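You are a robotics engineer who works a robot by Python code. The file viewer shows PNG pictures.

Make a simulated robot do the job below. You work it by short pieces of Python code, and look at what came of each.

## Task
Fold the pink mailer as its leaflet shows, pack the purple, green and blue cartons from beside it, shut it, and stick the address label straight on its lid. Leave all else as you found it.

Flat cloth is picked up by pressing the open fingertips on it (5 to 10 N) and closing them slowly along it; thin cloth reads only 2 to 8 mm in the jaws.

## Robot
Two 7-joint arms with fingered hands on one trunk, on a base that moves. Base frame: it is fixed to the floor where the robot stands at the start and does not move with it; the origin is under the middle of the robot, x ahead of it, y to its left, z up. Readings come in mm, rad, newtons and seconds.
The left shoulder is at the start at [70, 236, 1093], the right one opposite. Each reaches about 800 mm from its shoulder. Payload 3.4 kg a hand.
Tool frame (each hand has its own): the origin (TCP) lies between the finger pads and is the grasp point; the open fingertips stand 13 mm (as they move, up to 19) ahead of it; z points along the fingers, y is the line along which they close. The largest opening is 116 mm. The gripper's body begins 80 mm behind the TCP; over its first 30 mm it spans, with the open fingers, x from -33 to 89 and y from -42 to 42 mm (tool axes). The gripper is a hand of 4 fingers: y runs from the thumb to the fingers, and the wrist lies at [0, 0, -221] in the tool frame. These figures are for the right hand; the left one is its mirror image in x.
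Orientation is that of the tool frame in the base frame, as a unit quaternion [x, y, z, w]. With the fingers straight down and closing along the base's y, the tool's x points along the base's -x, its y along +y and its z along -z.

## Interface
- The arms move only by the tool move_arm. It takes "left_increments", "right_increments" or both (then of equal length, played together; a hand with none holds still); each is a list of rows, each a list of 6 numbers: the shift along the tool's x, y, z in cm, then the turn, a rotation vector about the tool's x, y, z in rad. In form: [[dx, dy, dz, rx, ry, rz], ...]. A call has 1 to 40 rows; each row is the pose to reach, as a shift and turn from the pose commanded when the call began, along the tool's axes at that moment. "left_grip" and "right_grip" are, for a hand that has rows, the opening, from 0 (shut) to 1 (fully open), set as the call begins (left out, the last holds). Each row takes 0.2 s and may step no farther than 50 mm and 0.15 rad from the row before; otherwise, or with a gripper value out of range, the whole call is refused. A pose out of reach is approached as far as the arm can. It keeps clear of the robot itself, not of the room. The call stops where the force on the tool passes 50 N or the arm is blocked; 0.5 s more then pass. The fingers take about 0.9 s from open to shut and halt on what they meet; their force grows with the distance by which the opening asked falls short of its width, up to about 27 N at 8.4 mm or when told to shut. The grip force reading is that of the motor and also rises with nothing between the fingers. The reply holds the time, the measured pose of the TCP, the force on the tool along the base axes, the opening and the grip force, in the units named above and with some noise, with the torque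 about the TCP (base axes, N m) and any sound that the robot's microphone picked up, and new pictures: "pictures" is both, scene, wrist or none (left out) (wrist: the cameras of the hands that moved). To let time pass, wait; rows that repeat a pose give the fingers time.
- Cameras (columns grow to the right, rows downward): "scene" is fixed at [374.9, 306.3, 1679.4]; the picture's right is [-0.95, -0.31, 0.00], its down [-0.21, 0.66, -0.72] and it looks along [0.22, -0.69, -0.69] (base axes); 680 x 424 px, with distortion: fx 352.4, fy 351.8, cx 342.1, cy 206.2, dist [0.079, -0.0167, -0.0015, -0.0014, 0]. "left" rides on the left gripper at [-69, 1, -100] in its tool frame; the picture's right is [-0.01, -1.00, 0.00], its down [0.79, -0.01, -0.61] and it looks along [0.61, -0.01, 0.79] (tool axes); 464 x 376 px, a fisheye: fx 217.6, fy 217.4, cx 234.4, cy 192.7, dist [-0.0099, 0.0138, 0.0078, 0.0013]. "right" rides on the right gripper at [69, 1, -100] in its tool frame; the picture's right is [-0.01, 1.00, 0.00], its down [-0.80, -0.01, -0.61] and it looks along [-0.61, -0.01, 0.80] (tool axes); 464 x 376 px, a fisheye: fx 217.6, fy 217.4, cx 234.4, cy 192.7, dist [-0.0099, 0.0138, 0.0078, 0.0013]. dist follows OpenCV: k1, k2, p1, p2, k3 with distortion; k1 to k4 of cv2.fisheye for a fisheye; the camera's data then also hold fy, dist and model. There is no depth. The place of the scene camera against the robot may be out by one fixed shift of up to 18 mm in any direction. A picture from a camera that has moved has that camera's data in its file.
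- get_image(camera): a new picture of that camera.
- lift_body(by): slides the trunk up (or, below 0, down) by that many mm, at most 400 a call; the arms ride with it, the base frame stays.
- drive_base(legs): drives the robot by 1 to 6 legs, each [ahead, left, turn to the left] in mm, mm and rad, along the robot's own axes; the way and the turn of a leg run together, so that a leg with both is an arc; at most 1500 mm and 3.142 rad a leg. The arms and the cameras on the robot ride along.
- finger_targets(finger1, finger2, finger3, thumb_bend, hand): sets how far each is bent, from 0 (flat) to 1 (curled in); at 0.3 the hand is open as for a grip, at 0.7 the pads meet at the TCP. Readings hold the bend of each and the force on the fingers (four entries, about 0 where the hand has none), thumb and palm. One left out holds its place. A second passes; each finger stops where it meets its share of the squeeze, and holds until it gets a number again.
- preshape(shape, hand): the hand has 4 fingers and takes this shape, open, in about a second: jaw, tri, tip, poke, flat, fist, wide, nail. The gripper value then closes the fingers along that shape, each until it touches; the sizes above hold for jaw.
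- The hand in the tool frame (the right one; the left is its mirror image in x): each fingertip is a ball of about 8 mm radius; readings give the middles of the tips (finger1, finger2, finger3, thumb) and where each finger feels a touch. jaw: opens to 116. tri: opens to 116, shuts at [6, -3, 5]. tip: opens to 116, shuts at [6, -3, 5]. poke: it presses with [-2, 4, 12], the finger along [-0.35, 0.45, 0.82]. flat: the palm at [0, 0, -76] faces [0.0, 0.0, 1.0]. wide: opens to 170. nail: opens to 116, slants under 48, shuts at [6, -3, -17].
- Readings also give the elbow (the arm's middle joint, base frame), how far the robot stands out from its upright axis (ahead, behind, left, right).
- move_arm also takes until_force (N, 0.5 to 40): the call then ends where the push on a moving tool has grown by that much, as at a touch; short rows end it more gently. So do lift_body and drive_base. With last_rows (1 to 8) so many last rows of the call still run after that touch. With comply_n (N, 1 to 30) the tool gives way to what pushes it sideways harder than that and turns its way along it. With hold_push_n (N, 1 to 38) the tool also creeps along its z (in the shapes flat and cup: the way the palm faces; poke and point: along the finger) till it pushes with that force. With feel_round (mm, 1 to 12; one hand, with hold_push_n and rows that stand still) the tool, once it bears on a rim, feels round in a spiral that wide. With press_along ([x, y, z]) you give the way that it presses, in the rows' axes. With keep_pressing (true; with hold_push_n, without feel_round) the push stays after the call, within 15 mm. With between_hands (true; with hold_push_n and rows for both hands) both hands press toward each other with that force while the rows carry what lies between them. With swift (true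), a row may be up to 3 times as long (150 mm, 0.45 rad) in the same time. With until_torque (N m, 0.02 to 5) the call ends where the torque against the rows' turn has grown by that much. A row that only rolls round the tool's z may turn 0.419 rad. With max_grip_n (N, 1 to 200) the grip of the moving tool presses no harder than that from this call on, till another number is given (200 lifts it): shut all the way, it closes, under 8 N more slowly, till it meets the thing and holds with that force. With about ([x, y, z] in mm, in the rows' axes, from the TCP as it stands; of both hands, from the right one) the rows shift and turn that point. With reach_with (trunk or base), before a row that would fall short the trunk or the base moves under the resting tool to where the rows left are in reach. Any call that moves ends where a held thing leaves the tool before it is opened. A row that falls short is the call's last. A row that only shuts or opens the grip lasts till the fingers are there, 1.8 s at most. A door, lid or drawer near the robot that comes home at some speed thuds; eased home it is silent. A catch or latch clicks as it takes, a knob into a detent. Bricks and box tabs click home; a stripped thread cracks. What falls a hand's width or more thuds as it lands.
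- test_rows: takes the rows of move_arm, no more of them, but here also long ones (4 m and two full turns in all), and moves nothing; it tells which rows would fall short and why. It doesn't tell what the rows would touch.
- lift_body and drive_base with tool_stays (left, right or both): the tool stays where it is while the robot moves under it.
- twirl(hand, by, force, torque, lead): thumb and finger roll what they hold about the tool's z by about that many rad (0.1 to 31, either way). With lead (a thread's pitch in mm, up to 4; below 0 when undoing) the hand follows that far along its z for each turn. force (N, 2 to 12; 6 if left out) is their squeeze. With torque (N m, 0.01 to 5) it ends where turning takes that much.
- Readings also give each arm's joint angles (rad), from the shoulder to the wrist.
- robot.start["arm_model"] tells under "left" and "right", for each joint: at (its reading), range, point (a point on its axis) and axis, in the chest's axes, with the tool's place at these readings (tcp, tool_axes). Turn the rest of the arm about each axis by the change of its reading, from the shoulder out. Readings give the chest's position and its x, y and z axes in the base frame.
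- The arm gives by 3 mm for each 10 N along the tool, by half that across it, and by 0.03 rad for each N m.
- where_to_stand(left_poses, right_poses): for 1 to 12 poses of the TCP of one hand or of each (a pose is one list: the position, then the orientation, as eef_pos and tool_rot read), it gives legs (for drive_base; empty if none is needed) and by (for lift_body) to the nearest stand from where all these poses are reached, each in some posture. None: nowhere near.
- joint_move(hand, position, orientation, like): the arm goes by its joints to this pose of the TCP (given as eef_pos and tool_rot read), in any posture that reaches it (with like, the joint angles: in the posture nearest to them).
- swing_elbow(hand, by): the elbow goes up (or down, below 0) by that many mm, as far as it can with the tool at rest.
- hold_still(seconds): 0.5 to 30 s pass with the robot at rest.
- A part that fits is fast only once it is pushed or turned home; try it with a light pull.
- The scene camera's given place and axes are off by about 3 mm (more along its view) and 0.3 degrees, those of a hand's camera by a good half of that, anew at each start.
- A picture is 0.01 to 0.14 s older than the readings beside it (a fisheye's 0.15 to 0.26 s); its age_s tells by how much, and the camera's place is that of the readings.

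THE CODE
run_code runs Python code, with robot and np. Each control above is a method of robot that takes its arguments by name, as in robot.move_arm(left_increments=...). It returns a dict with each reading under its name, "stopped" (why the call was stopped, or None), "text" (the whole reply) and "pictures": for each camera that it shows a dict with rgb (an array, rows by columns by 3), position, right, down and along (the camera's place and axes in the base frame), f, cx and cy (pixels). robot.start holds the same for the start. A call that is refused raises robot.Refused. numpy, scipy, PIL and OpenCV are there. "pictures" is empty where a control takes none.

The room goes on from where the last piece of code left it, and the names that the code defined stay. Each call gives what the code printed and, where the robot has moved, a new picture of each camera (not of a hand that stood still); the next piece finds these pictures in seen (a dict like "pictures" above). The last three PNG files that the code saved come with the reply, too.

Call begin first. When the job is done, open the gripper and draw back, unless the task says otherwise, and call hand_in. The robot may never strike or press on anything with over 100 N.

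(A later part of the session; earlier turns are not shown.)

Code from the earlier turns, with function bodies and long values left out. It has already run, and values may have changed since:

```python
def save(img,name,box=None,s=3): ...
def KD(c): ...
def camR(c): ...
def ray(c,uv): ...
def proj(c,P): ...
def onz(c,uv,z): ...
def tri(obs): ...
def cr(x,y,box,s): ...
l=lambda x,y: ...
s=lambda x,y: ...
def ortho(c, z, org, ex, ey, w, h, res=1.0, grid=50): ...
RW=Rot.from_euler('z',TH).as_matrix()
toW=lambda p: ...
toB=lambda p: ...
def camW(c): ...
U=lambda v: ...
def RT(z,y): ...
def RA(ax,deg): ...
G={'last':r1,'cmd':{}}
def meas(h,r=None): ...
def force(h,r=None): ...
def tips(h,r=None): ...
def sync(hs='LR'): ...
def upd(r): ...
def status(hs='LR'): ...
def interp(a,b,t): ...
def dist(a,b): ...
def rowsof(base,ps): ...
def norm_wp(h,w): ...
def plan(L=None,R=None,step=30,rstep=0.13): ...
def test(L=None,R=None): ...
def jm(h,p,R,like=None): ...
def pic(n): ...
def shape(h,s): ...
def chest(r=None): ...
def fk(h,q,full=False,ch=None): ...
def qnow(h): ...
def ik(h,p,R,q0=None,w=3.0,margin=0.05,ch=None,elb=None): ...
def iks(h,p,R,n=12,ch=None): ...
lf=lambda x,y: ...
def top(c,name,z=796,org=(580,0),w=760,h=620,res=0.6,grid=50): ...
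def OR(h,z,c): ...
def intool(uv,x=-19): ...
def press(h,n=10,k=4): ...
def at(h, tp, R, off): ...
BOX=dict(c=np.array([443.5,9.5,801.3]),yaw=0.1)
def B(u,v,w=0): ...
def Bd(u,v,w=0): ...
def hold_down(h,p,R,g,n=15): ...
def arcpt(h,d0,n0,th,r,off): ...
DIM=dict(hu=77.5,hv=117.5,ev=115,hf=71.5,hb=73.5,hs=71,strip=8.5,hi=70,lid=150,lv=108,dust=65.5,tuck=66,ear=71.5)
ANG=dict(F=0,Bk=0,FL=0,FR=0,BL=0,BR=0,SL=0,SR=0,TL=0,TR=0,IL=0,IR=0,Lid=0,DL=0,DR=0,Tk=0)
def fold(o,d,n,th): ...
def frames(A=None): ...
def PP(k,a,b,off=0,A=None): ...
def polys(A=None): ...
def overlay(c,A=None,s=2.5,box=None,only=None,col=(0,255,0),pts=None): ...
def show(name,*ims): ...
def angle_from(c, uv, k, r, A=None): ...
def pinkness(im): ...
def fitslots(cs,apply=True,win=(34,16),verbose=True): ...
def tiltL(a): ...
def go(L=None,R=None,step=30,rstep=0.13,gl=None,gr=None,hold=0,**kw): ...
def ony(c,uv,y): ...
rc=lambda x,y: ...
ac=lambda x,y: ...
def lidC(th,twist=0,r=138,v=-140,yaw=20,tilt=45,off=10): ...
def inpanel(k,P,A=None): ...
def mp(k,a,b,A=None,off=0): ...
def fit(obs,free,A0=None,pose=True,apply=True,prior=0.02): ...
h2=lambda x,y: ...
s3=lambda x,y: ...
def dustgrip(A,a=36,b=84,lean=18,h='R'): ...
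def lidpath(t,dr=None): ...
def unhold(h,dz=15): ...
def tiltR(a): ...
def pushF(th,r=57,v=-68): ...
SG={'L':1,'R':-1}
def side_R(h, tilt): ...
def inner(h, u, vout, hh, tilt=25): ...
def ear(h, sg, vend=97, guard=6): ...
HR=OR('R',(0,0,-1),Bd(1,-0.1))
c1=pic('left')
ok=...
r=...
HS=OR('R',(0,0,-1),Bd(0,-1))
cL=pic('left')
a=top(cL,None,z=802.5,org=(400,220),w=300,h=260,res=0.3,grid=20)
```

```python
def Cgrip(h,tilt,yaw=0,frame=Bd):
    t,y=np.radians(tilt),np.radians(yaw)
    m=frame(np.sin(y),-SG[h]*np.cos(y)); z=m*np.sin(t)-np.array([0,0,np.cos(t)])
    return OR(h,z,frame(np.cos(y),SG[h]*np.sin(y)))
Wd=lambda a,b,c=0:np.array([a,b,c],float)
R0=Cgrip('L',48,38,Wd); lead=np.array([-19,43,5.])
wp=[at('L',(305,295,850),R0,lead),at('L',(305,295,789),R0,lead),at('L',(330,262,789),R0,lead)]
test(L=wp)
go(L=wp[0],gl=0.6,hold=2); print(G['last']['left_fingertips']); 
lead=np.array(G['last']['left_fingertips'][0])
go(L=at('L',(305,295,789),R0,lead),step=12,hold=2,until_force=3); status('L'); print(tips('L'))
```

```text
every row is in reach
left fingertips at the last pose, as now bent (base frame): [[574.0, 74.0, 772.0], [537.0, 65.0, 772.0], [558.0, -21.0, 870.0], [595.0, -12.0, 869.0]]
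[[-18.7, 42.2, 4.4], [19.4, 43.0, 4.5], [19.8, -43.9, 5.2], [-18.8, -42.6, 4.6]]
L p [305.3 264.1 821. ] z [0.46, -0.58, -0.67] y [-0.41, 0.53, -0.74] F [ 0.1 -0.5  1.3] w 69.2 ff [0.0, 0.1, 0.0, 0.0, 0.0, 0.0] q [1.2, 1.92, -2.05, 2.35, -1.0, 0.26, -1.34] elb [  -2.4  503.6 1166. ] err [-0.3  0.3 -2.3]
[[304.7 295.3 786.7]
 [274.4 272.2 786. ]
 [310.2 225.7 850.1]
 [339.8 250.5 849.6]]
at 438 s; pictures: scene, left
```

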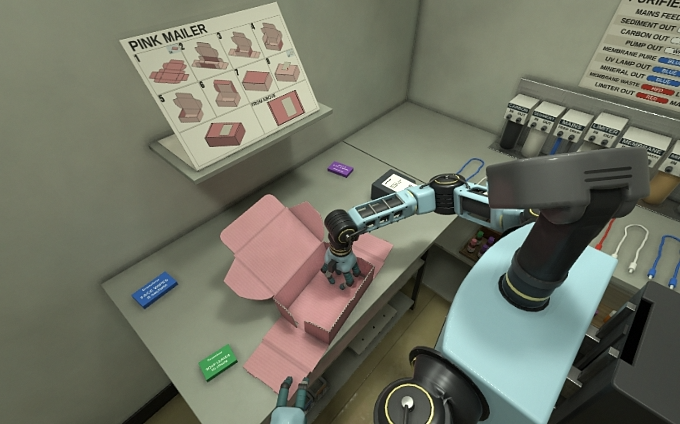

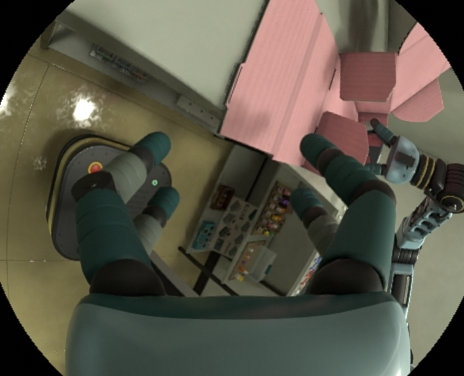

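```python
offJ=np.array([0,42.6,4.5])
def sideA(h,phi,psi): return {'S'+h:phi,'T'+h:psi,'I'+h:psi}
def sideC(h,phi,psi,tilt,u=0,yaw=0,a=52,off=9.5): return at(h,PP('I'+h,a,u,-off,sideA(h,phi,psi)),Cgrip(h,tilt,yaw),offJ)
wp=[at('L',(330,262,789),R0,lead),at('L',(330,261,815),R0,lead),at('L',(345,256,822),R0,lead)]
arc=[sideC('L',12,5,46,-35,20),sideC('L',25,11,45,-15,10),sideC('L',45,17,42),sideC('L',68,19,38),sideC('L',88,21,34),sideC('L',90,40,30),sideC('L',90,55,28)]
test(L=wp+arc)
r=go(L=wp[0],step=5,hold=1,until_force=2.5); status('L'); print(tips('L')[0])
p0=meas('L')[0]
go(L=wp[1],step=4,hold=2); print(force('L'),G['last']['left_finger forces'],G['last'].get('left_touch'))
```

```text
every row is in reach
left fingertips at the last pose, as now bent (base frame): [[611.0, -154.0, 867.0], [574.0, -145.0, 868.0], [555.0, -218.0, 908.0], [592.0, -227.0, 909.0]]
L p [330.9 231.6 823.6] z [0.46, -0.58, -0.67] y [-0.41, 0.53, -0.74] F [0.3 0.1 0.6] w 69.3 ff [0.6, 0.0, 0.0, 0.1, 0.1, 0.1] q [0.93, 1.76, -1.76, 2.37, -1.46, 0.15, -0.76] elb [  43.8  509.1 1162.7] err [0.2 0.8 0.3]
[330.1 262.8 789.3]
[ 0.7  0.4 -0.2] [0.9, 0.1, 0.0, 0.0, 0.0, 0.1] [[-18.3, 38.8, -10.8], None, None, None]
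at 442 s; pictures: scene, left
```

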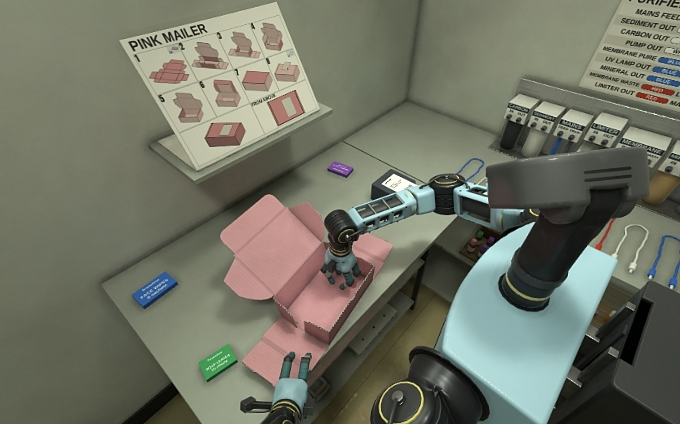

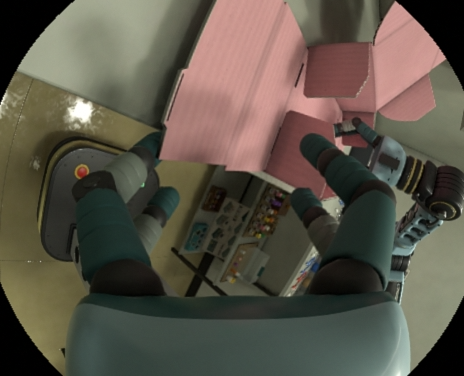

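```python
R1=RA(Bd(0,1),-6)@Cgrip('L',47,0)
wp=[at('L',(338,259,823),Cgrip('L',48,25,Wd),lead),at('L',B(-45,250,25),R1,lead),at('L',B(0,250,25),R1,lead)]
test(L=wp+arc[1:])
r=go(L=wp,step=6,rstep=0.1,hold=1,until_force=4); status('L'); print(G['last'].get('left_touch'))
if not r['stopped']:
    for P in (sideC('L',18,8,46,-10),sideC('L',30,13,44),sideC('L',45,17,42)):
        r=go(L=P,step=8,hold=1,until_force=5); print(force('L'),G['last']['left_finger forces'],G['last'].get('left_touch'))
        if r['stopped']: break
cL=pic('left'); cS=pic('scene'); A=sideA('L',45,17); show('a.png',overlay(cL,A,s=2),overlay(cS,A,s=3,box=(170,160,430,420)))
```

```text
every row is in reach
left fingertips at the last pose, as now bent (base frame): [[611.0, -154.0, 867.0], [574.0, -145.0, 867.0], [555.0, -218.0, 908.0], [592.0, -227.0, 908.0]]
L p [379.5 236.3 857.1] z [0.2, -0.71, -0.68] y [-0.04, 0.68, -0.73] F [-0.   0.8  0.1] w 69.3 ff [0.8, 0.1, 0.0, 0.1, 0.0, 0.1] q [1.17, 1.59, -1.66, 2.08, -0.92, 0.7, -1.48] elb [  85.6  512.2 1142.7] err [ 0.1  0.2 -0.9]
[[-18.7, 39.0, -15.8], None, None, None]
[-1.   0.7 -0.2] [0.5, 0.5, 0.1, 0.0, 0.0, 0.0] [[-18.8, 38.9, -14.2], [19.1, 39.1, -15.6], None, None]
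[-1.2  0.2 -1.1] [0.6, 0.6, 0.1, 0.1, 0.0, 0.0] [[-19.5, 35.8, 5.3], [18.6, 36.0, 5.1], None, None]
[ 0.8  0.8 -0.2] [0.5, 0.6, 0.0, 0.0, 0.0, 0.0] [[-19.1, 36.4, 6.8], [19.4, 35.7, 7.1], None, None]
at 452 s; pictures: scene, left, a.png
```

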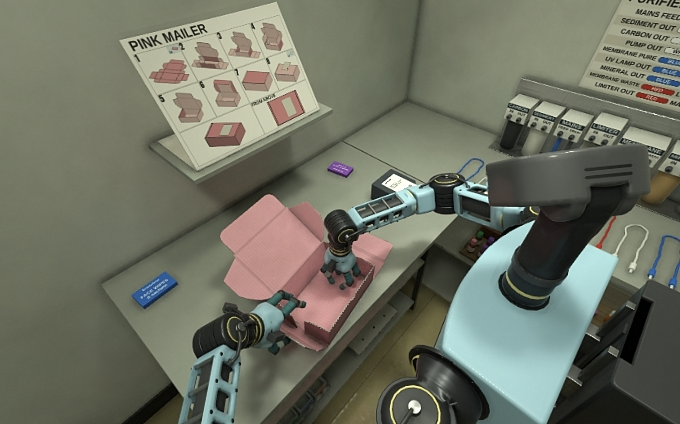

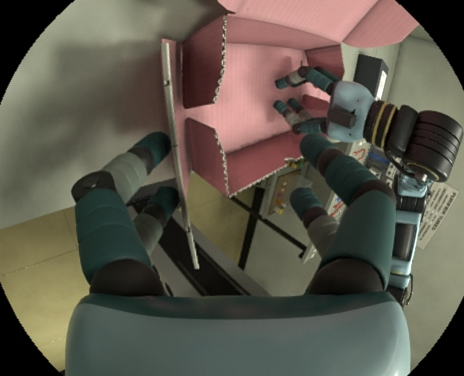

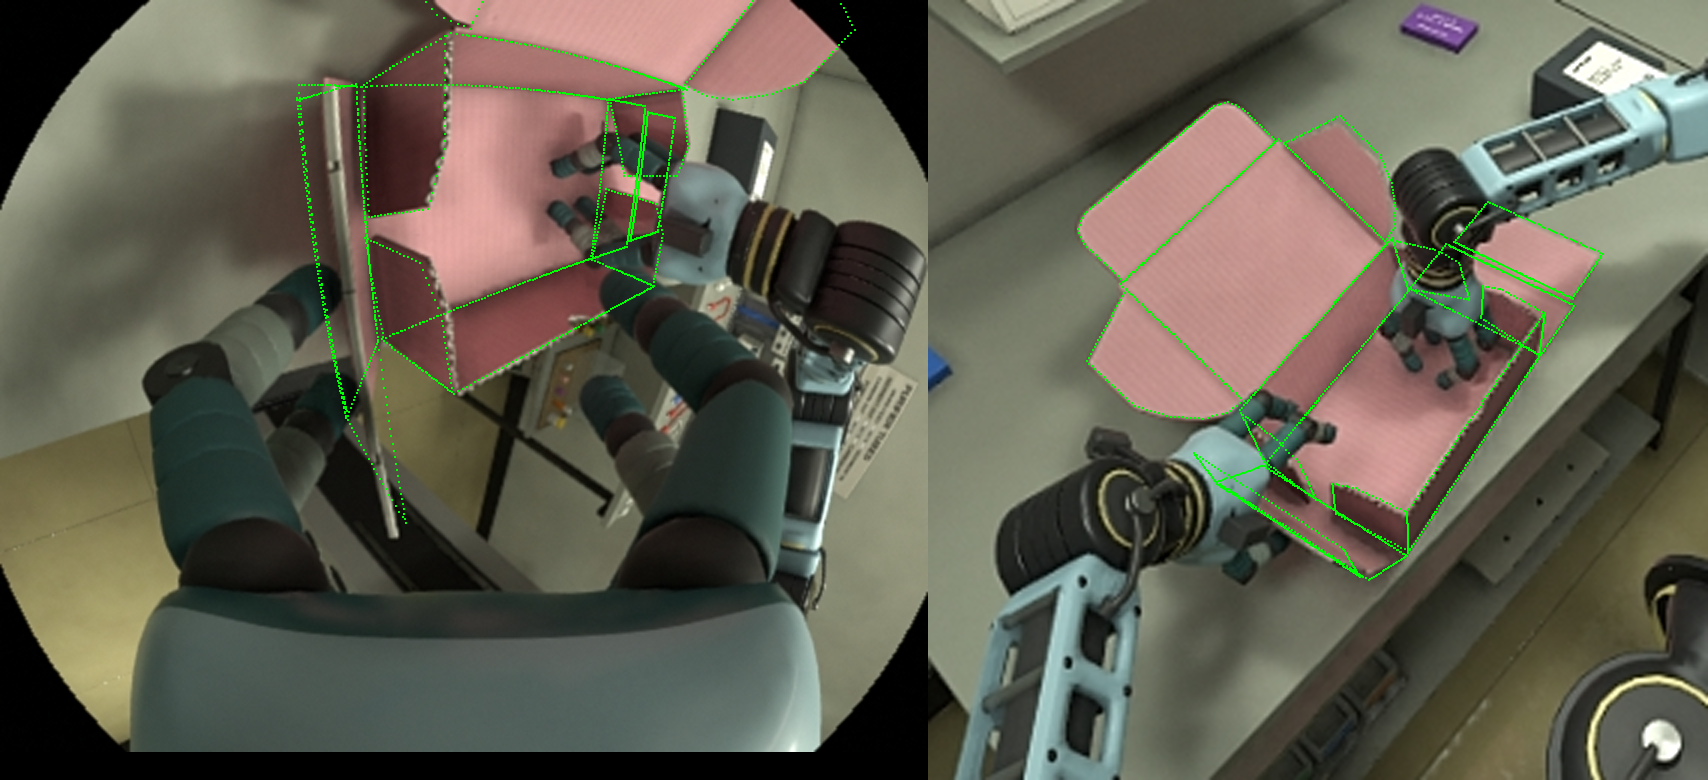

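```python
offJ=np.array([0,28.3,4.5])
first=True
for ph,ps,t in((62,15,40),(78,15,37),(90,17,34),(90,28,32),(90,38,30)):
    r=go(L=sideC('L',ph,ps,t),step=8,hold=1,until_force=6,**({'gl':0.35} if first else {})); first=False
    print(ph,ps,force('L'),force('R'),G['last']['left_finger forces'],G['last'].get('left_touch'))
    if r['stopped']: break
cL=pic('left'); cS=pic('scene'); cR=pic('right'); A=sideA('L',ph,ps); show('a.png',overlay(cL,A,s=2),overlay(cS,A,s=3,box=(170,160,430,420)))
```

```text
62 15 [0.1 0.  0.1] [-1.3 -2.7 26.6] [0.4, 0.3, 0.0, 0.0, 0.0, 0.0] [[-18.4, 23.9, 8.8], None, None, None]
78 15 [-0.3  1.   0.4] [-1.  -2.2 26.6] [0.7, 0.1, 0.0, 0.0, 0.0, 0.0] [[-18.8, 23.0, 10.1], None, None, None]
90 17 [-1.4  1.8 -0.3] [ 5.9  0.4 19.7] [1.4, 0.9, 0.1, 0.1, 0.1, 0.0] [[-17.7, 28.1, 12.3], [19.2, 26.1, 10.4], None, None]
90 28 [-0.4  1.9  1. ] [ 5.5 -0.1 27.2] [2.6, 0.0, 0.1, 0.1, 0.0, 0.0] [[-17.8, 30.7, 13.8], None, None, None]
90 38 [0.2 2.1 2.4] [ 7.4  0.5 27.1] [2.4, 0.9, 0.0, 0.0, 0.1, 0.0] [[-19.7, 30.9, 14.0], [16.0, 31.4, 13.7], None, None]
at 462 s; pictures: scene, left, a.png
```

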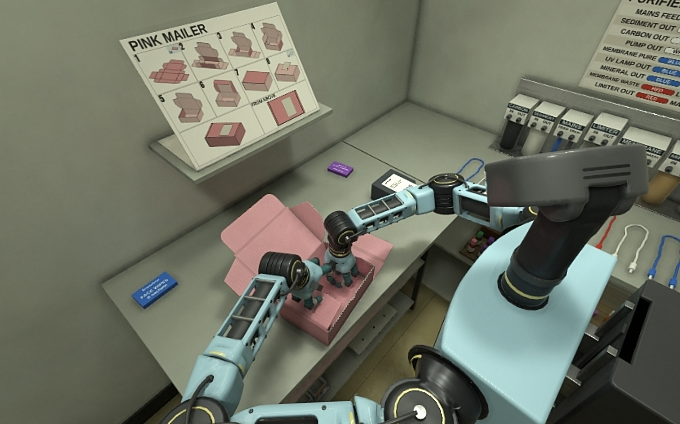

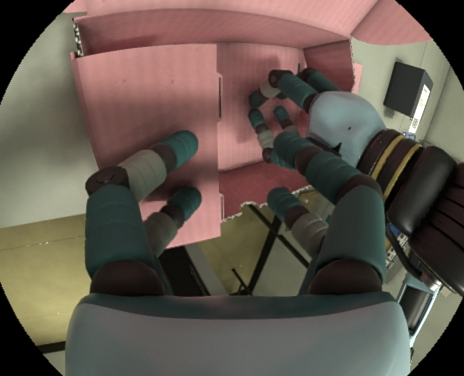

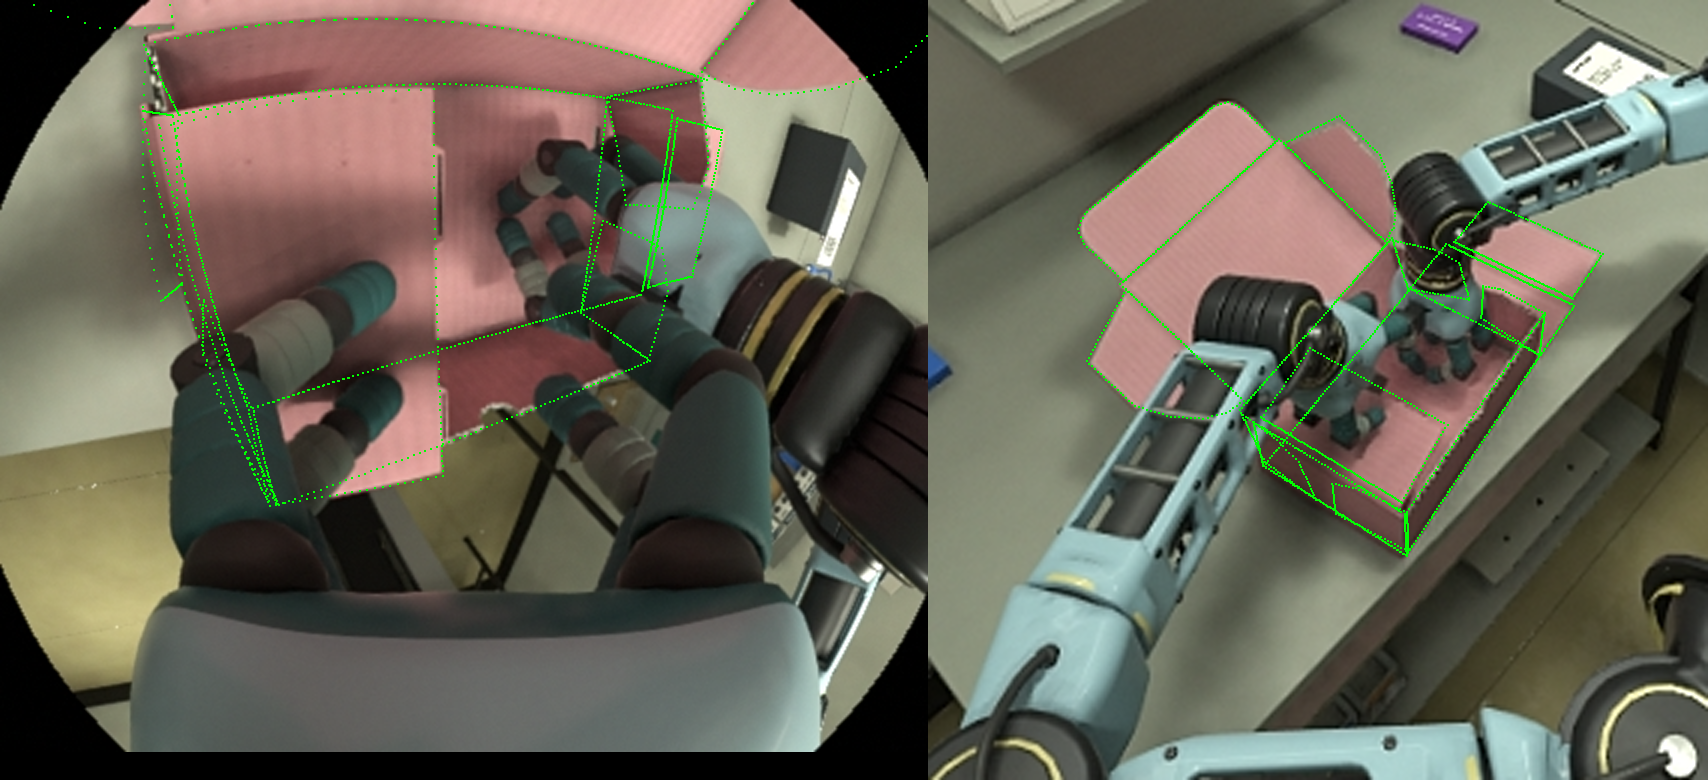

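```python
for ph,ps,t in((90,45,26),(90,52,22)):
    r=go(L=sideC('L',ph,ps,t),step=6,hold=1,until_force=6); print(ph,ps,force('L'),force('R'),G['last']['left_finger forces'],G['last'].get('left_touch'))
c1=pic('left')
for ph,ps,t in((90,40,26),(86,30,30),(74,26,32),(60,22,34),(48,18,36)):
    r=go(L=sideC('L',ph,ps,t),step=10,hold=1); print(ph,ps,force('L'),force('R'),G['last']['left_finger forces'])
    if sum(G['last']['left_finger forces'])<0.3: break
cL=pic('left'); show('a.png',overlay(c1,sideA('L',90,52),s=2),overlay(cL,sideA('L',ph,ps),s=2))
```

```text
90 45 [-0.3  2.4  5.3] [ 7.2 -0.4 28.6] [2.6, 2.3, 0.0, 0.1, 0.0, 0.0] [[-18.8, 30.2, 13.5], [18.0, 29.3, 14.3], None, None]
   STOP stopped in row 4 (left hand): the force on the tool changed by as much as was asked; the c
90 52 [-0.6  0.4  3.4] [ 5.9  0.7 28.4] [1.2, 2.0, 0.0, 0.1, 0.0, 0.0] [[-18.6, 30.9, 14.0], [19.0, 31.1, 13.6], None, None]
90 40 [-0.2  0.4  1.5] [ 5.1 -0.2 28. ] [0.0, 0.7, 0.0, 0.1, 0.1, 0.0]
86 30 [ 0.2  1.  -0.1] [ 4.5 -0.  29.1] [0.2, 0.0, 0.1, 0.1, 0.0, 0.1]
74 26 [0.6 0.1 0.1] [ 5.3  0.6 28.5] [0.0, 0.1, 0.0, 0.0, 0.0, 0.0]
at 469 s; pictures: scene, left, a.png
```

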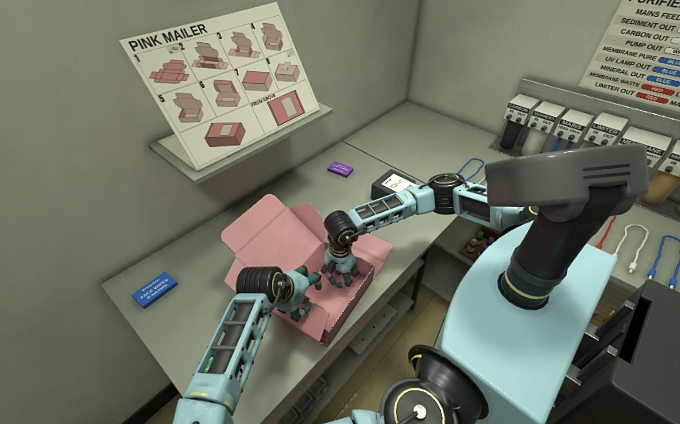

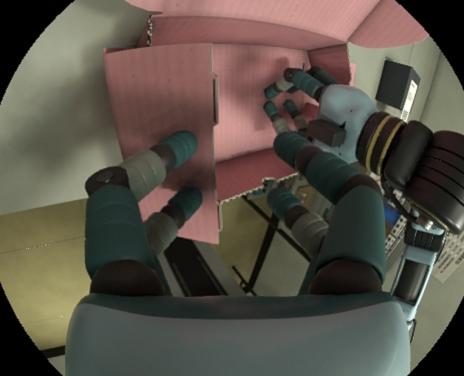

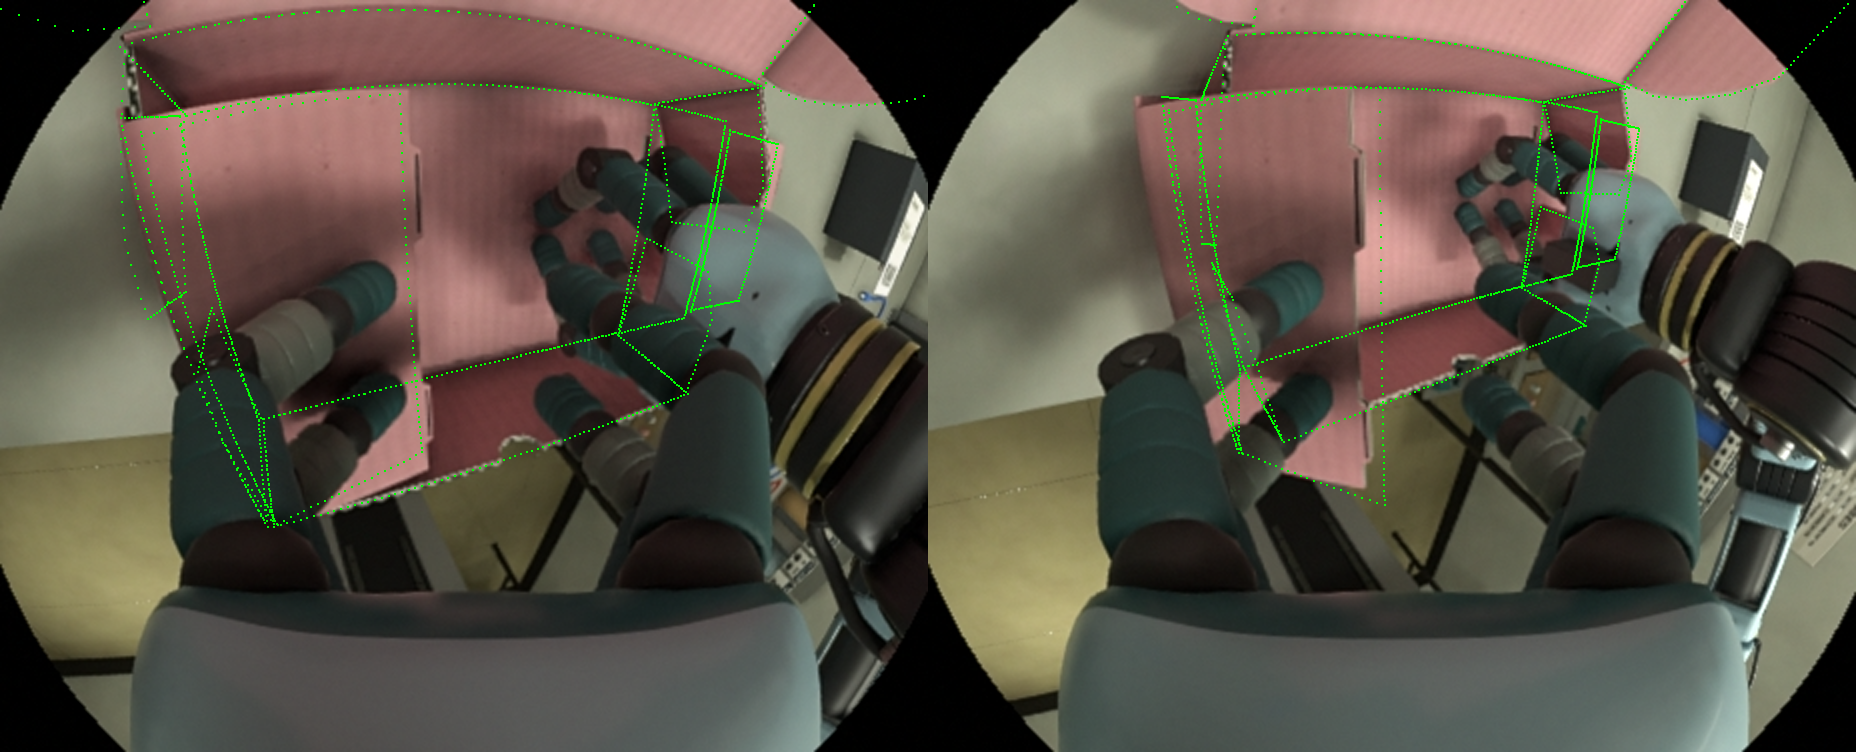

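```python
h2b=lambda x,y:cr(x-928,y,(0,0),2)
fit([(cL,h2b(1137,96),('SL',72.3,78)),(cL,h2b(1352,91),('IL',71.5,72)),(cL,h2b(1366,488),('IL',71.5,-72))],['SL','IL'],dict(SL=67,TL=32,IL=32),pose=False)
offI=np.array([0,-42.6,4.5])
def sideI(h,phi,psi,a=54,off=9.5,tilt=0,oI=None): return at(h,PP('I'+h,a,0,-off,sideA(h,phi,psi)),Cgrip(h,tilt),offI if oI is None else oI)
p,R=G['cmd']['L']
P0_=at('L',PP('IL',54,0,-20),Cgrip('L',0),offI)
print(P0_[0]+P0_[1]@offI-BOX['c'])
wp=[(p+Bd(0,5,45),R),(P0_[0]+Bd(0,10,40),P0_[1]),P0_]
test(L=wp+[sideI('L',91,s_) for s_ in(38,50,65,80)])
go(L=wp[0],step=15); go(L=wp[1:],gl=0.6,step=15,hold=2); status()
```

```text
{'SL': 66.1, 'IL': 36.4} [439.8  18.8 801.3] 9.9 res [2.4 0.9 1.1]
[-27.3 156.6 129.9]
every row is in reach
left fingertips at the last pose, as now bent (base frame): [[634.0, -65.0, 826.0], [597.0, -55.0, 827.0], [583.0, -109.0, 827.0], [620.0, -119.0, 827.0]]
L p [404.1 216.8 934.8] z [0.0, -0.0, -1.0] y [-0.17, 0.99, -0.0] F [ 0.1 -0.2  0.1] w 68.4 ff [0.1, 0.1, 0.1, 0.0, 0.0, 0.1] q [1.65, 1.07, -1.66, 2.11, -1.55, 1.53, -0.36] elb [ 222.7  461.8 1167.3] err [-1.1 -0.6 -0.9]
R p [453.3 -41.7 813.5] z [0.01, 0.0, -1.0] y [-0.98, -0.18, -0.01] F [ 5.6  0.1 27.1] w 18.8 ff [3.3, 3.4, 5.5, 0.1, 16.0, 0.0] q [1.16, 0.38, -1.44, 1.59, -1.97, 1.54, 1.0] elb [ 308.5 -311.5 1056.3] err [ 3.9  1.1 -3.4]
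at 473 s; pictures: scene, left
```

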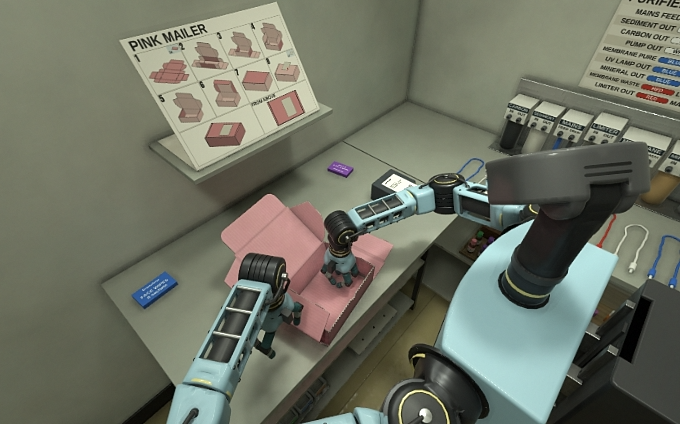

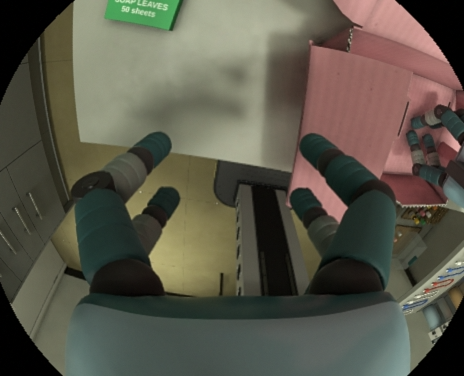

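```python
ANG['TL']=32
go(L=at('L',PP('IL',54,0,-16),Cgrip('L',0),offI),step=10)
for ph,ps in((78,35),(89,38),(92,46),(92,54),(92,62)):
    r=go(L=sideI('L',ph,ps),step=6,hold=1,until_force=9); print(ph,ps,force('L'),force('R'),G['last']['left_finger forces'],G['last'].get('left_touch'))
    if r['stopped']: break
cL=pic('left'); cS=pic('scene'); cR=pic('right'); A=sideA('L',ph,ps); show('a.png',overlay(cL,A,s=2,only=[]),overlay(cS,A,s=4,box=(220,200,420,380),only=[]))
```

```text
78 35 [-0.9  0.5  0.4] [ 5.7  0.8 27.2] [0.2, 0.0, 0.1, 0.0, 0.2, 0.0] None
89 38 [0.2 0.3 1.2] [ 6.1  0.4 27.1] [0.0, 0.1, 0.3, 0.0, 0.2, 0.1] [None, None, [20.9, -47.2, 13.0], None]
92 46 [-0.9  0.9  0.9] [ 7.3  1.2 26.6] [0.0, 0.0, 0.0, 0.0, 1.6, 0.0] [None, None, None, [-17.9, -46.3, 13.2]]
   STOP stopped in row 4 (left hand): the force on the tool changed by as much as was asked; the c
92 54 [-0.5  1.1  4.1] [ 5.5  0.9 27.4] [0.0, 0.0, 2.9, 0.0, 0.7, 0.0] [None, None, [20.1, -44.9, 13.0], [-18.8, -42.4, 12.2]]
at 480 s; pictures: scene, left, a.png
```

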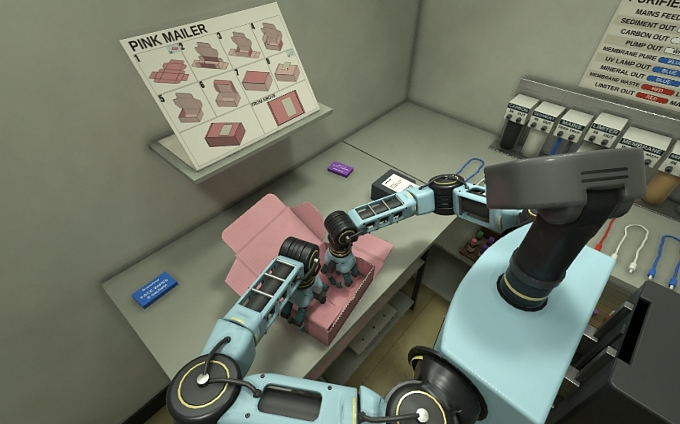

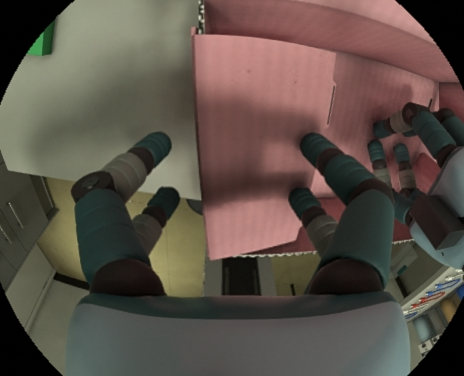

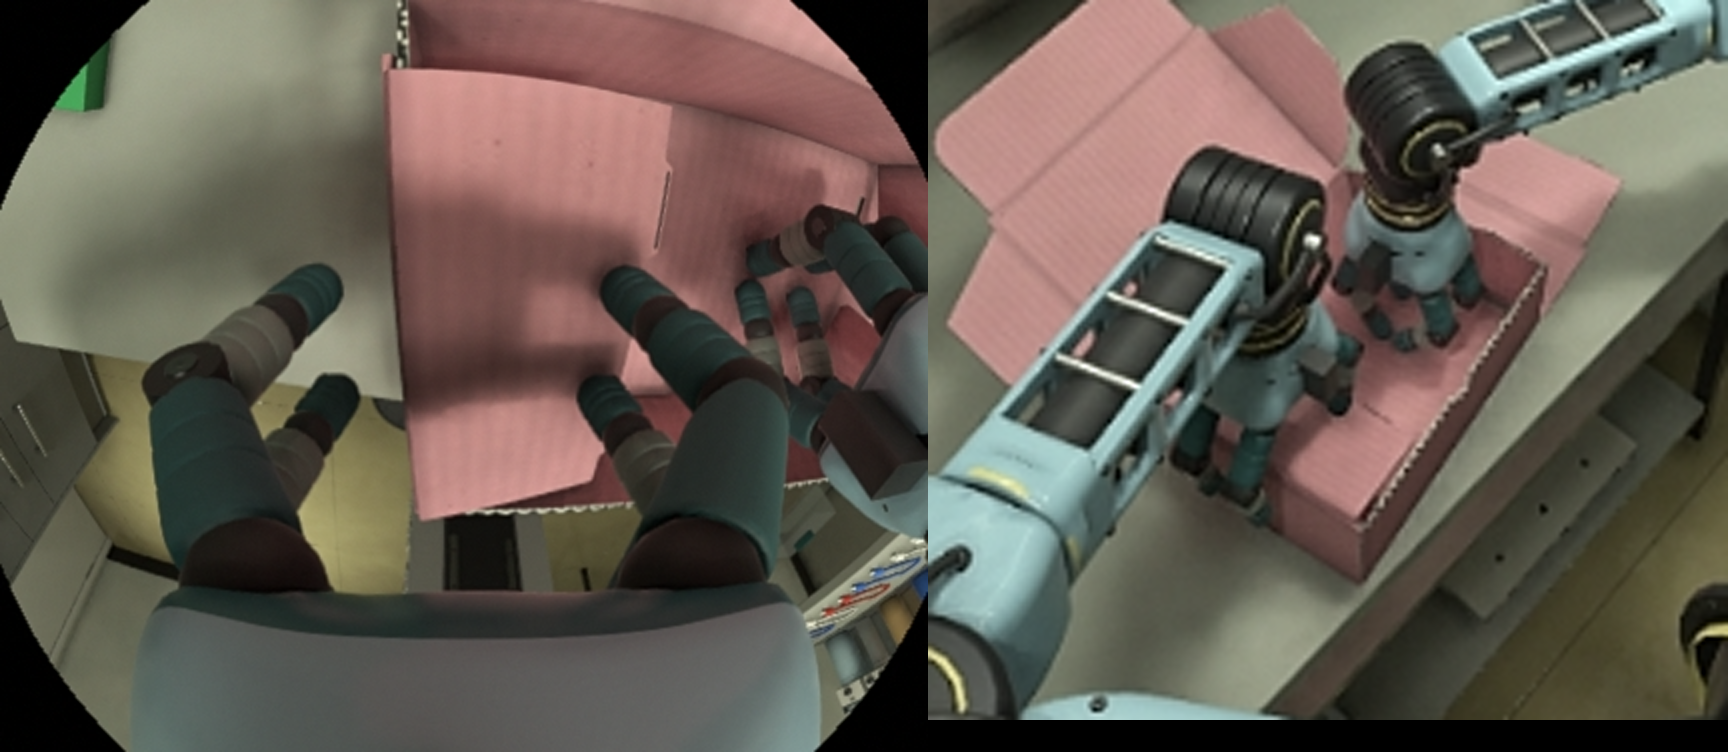

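```python
print('front wall',angle_from(cL,h2(550,510),'F',72.5),angle_from(cL,h2(790,484),'F',72.5),angle_from(cL,h2(480,512),'F',72.5))
print('flap corner',onz(cL,h2(421,519),801.3+78)-BOX['c'])
def inB(P): return RA((0,0,1),-BOX['yaw'])@(np.array(P)-BOX['c'])
for n,uv,hh in(('flap front corner',(421,519),78),('flap front edge',(590,481),66),('flap back hinge',(395,69),78),('flap back corner',(671,104),62),('wall back corner',(386,56),73)): print(n,inB(onz(cL,h2(*uv),801.3+hh)))
print(inB(tips('L')[2]),inB(tips('L')[3]))
show('a.png',overlay(cL,sideA('L',92,52),s=7,box=(180,190,330,290),only=[]),overlay(cR,sideA('L',92,52),s=2,only=[]))
show('b.png',overlay(cS,sideA('L',92,52),s=10,box=(295,290,375,355),only=[]),overlay(cL,sideA('L',92,52),s=7,box=(170,0,270,80),only=[]))
```

```text
front wall [(89.2, 64.3), (18.0, 46.8)] [(90.3, -65.7), (16.4, -147.0)] [(89.4, 93.5), (17.8, 89.7)]
flap corner [-94.6 102.6  78. ]
flap front corner [-75.5 117.3  78. ]
flap front edge [-68.3  47.6  66. ]
flap back hinge [ 76.2 115.7  78. ]
flap back corner [73.5 44.9 62. ]
wall back corner [ 80.  118.4  73. ]
[-19.4  55.7  74.2] [18.2 54.4 73.4]
at 480 s; pictures: a.png, b.png
```

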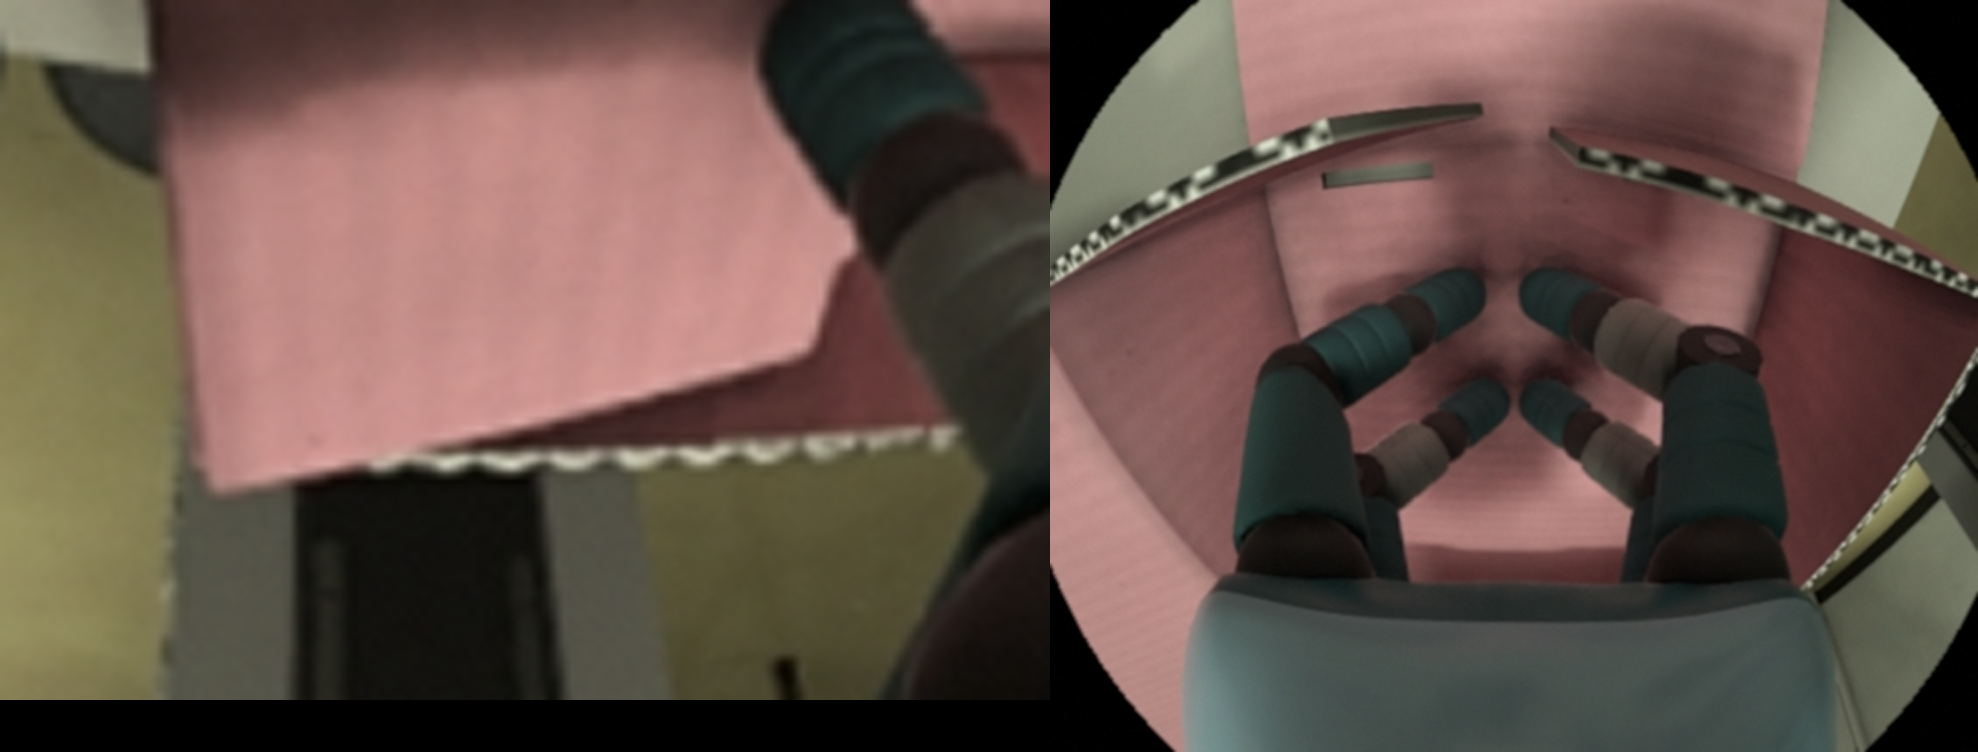

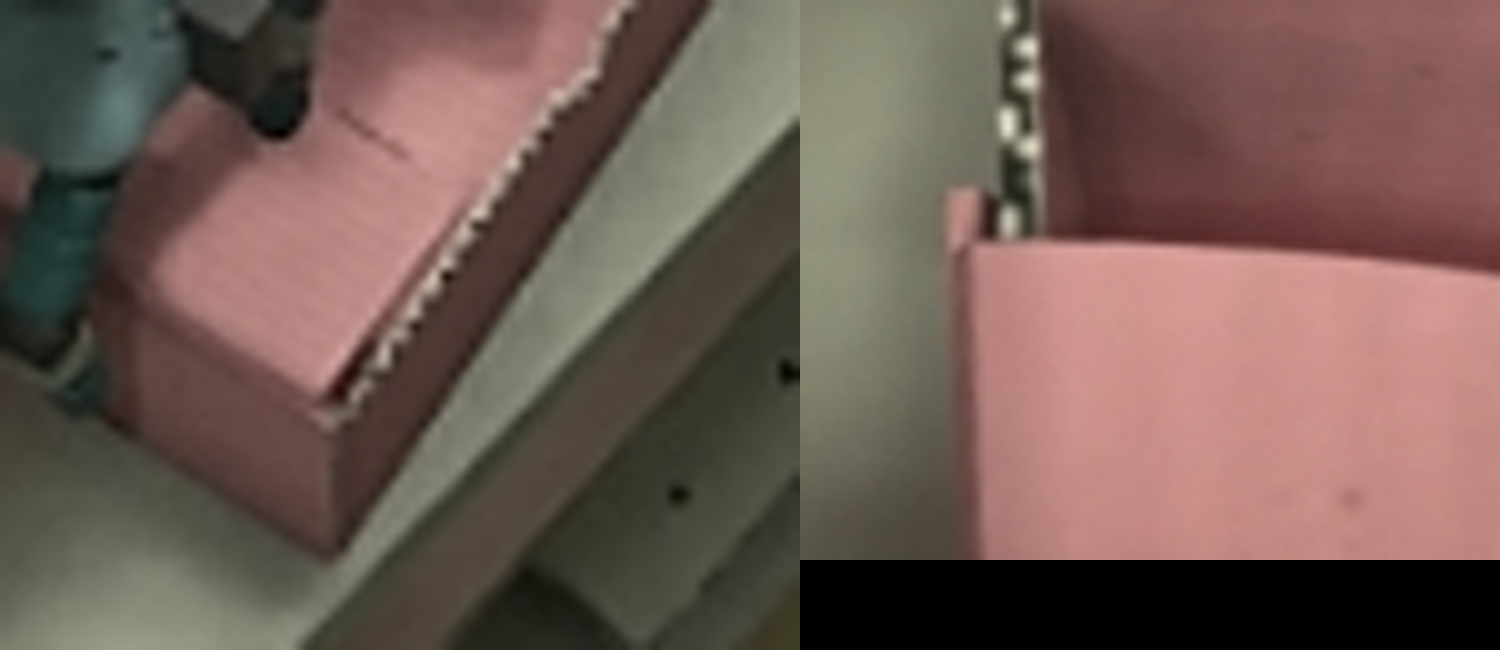

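```python
print('back wall',angle_from(cL,h2(740,64),'Bk',74.5),angle_from(cL,h2(900,146),'Bk',74.5))
p,R=G['cmd']['L']
for dz in (1,2,3,4,5,6):
    r=go(L=(p+Bd(0,0.3*dz,-dz),R),step=1,hold=2); print(dz,force('L'),G['last']['left_finger forces'],inB(tips('L')[2]),np.round(np.array(G['last']['left_torque'])@RW,2).tolist())
    if force('L')[2]>12: break
cL2=pic('left'); cS2=pic('scene')
print('back wall',angle_from(cL2,h2(740,64),'Bk',74.5))
show('a.png',overlay(cL2,s=2,only=[]),overlay(cS2,s=4,box=(220,200,420,380),only=[]))
```

```text
back wall [(82.0, 32.1), (-60.0, -58.9)] [(86.4, -36.7), (-70.1, -226.4)]
1 [0.4 0.2 2.4] [0.1, 0.0, 2.1, 0.1, 1.1, 0.0] [-18.6  57.4  75.5] [-0.14, -0.02, 0.02]
2 [0.5 0.1 3.9] [0.0, 0.0, 2.6, 0.0, 1.6, 0.0] [-19.3  57.1  73.3] [-0.2, -0.02, -0.01]
3 [-0.3  0.3  4.7] [0.0, 0.1, 2.7, 0.0, 2.0, 0.0] [-19.9  56.1  72.3] [-0.25, -0.03, 0.04]
4 [-0.6  0.2  6.1] [0.1, 0.0, 3.5, 0.1, 2.5, 0.0] [-20.   56.   73.2] [-0.23, -0.03, 0.02]
5 [-0.5  0.2  7. ] [0.0, 0.1, 3.8, 0.0, 2.8, 0.0] [-20.   56.2  72.8] [-0.3, -0.02, -0.03]
6 [-1.2  0.7  8.2] [0.0, 0.0, 4.1, 0.0, 3.1, 0.0] [-20.1  57.2  70.9] [-0.33, -0.02, -0.03]
back wall [(83.2, 34.4), (-61.1, -58.2)]
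at 486 s; pictures: scene, left, a.png
```

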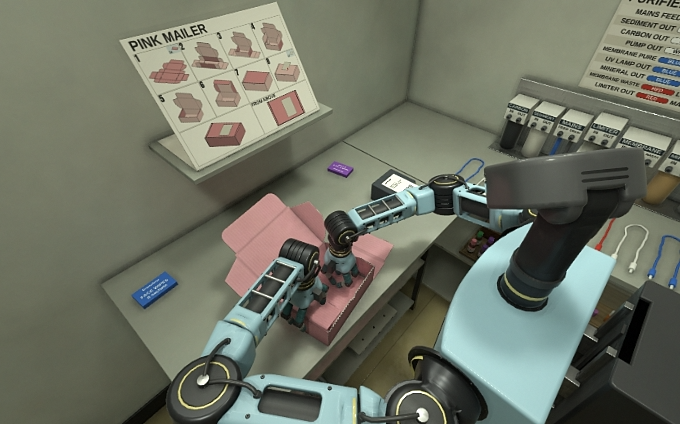

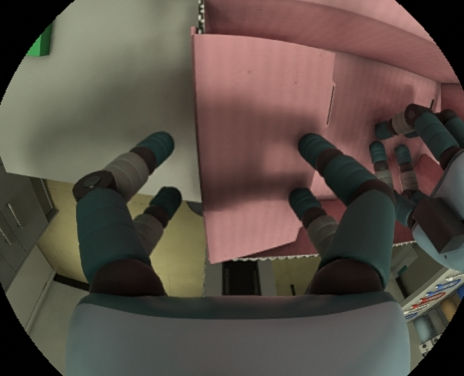

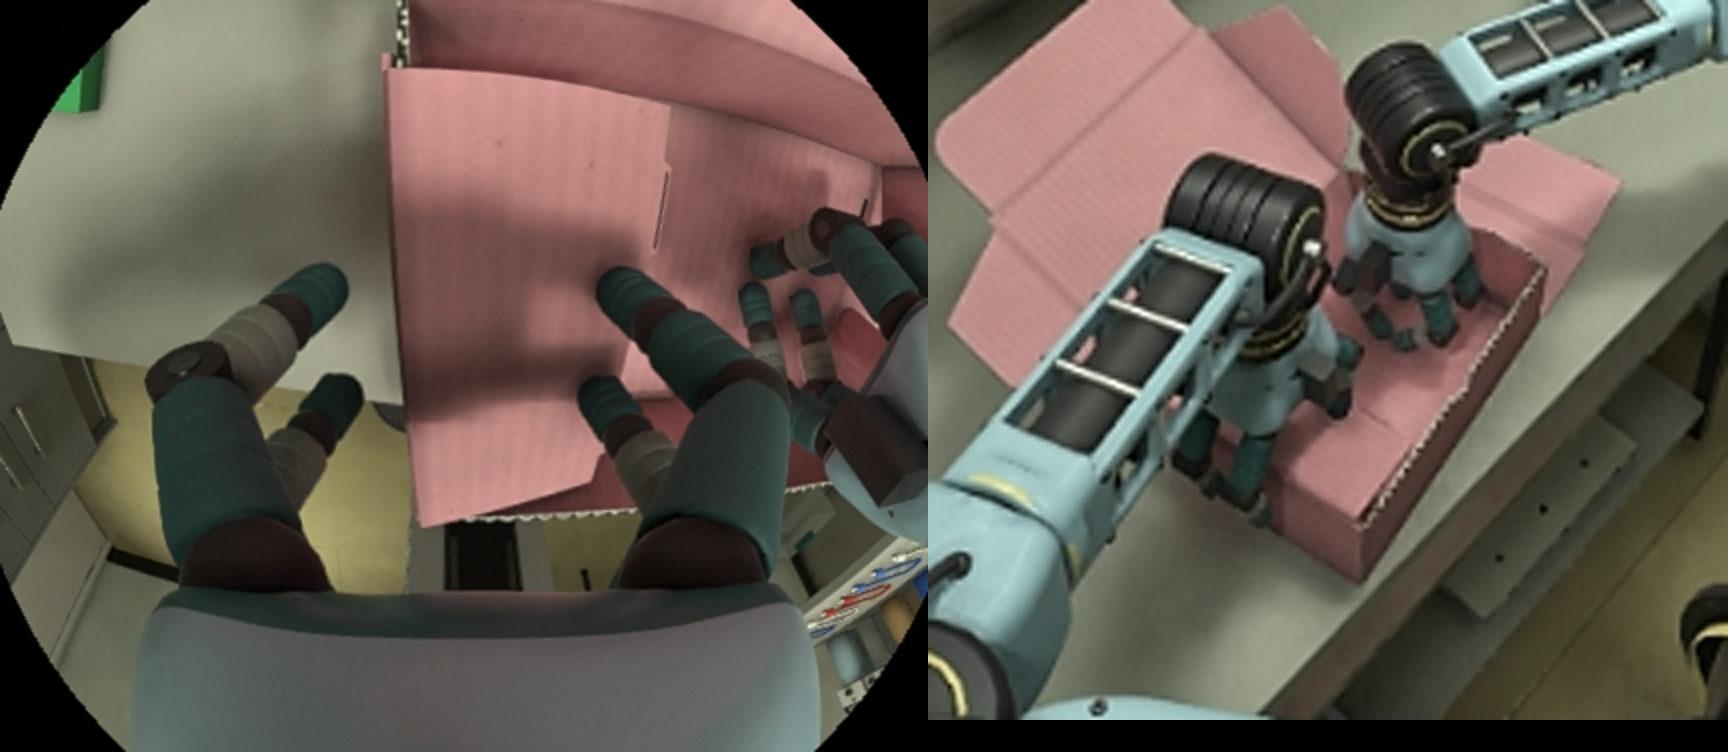

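```python
go(L=(p+Bd(0,1,-3.5),R),step=2)
unhold('R',15); go(R=(B(0,-62,110),HS),step=15)
go(R=(B(0,-75,105),side_R('R',35)),gr=1,hold=3); status()
cR=pic('right'); show('a.png',overlay(cR,s=6,box=(130,110,340,290),only=[]))
```

```text
STOP stopped in row 2 (right hand): the held thing left the tool; the commanded pose is now the
L p [421.2 115.4 878.5] z [0.01, -0.02, -1.0] y [-0.17, 0.98, -0.02] F [-0.9 -0.3  1.3] w 66.7 ff [0.1, 0.1, 0.9, 0.0, 0.8, 0.1] q [1.59, 0.72, -1.75, 1.95, -1.62, 1.39, -0.16] elb [ 293.   393.4 1152.3] err [-0.8 -0.5  2.7]
R p [453.4 -53.6 905.1] z [-0.1, 0.57, -0.82] y [-0.99, -0.17, -0.0] F [ 0.3  0.7 -0.7] w 116.0 ff [0.1, 0.1, 0.1, 0.1, 0.1, 0.1] q [1.0, 0.71, -1.06, 1.75, -1.51, 1.34, 0.71] elb [ 264.4 -397.6 1043. ] err [ 0.7  1.5 -1.2]
at 493 s; pictures: scene, right, a.png
```

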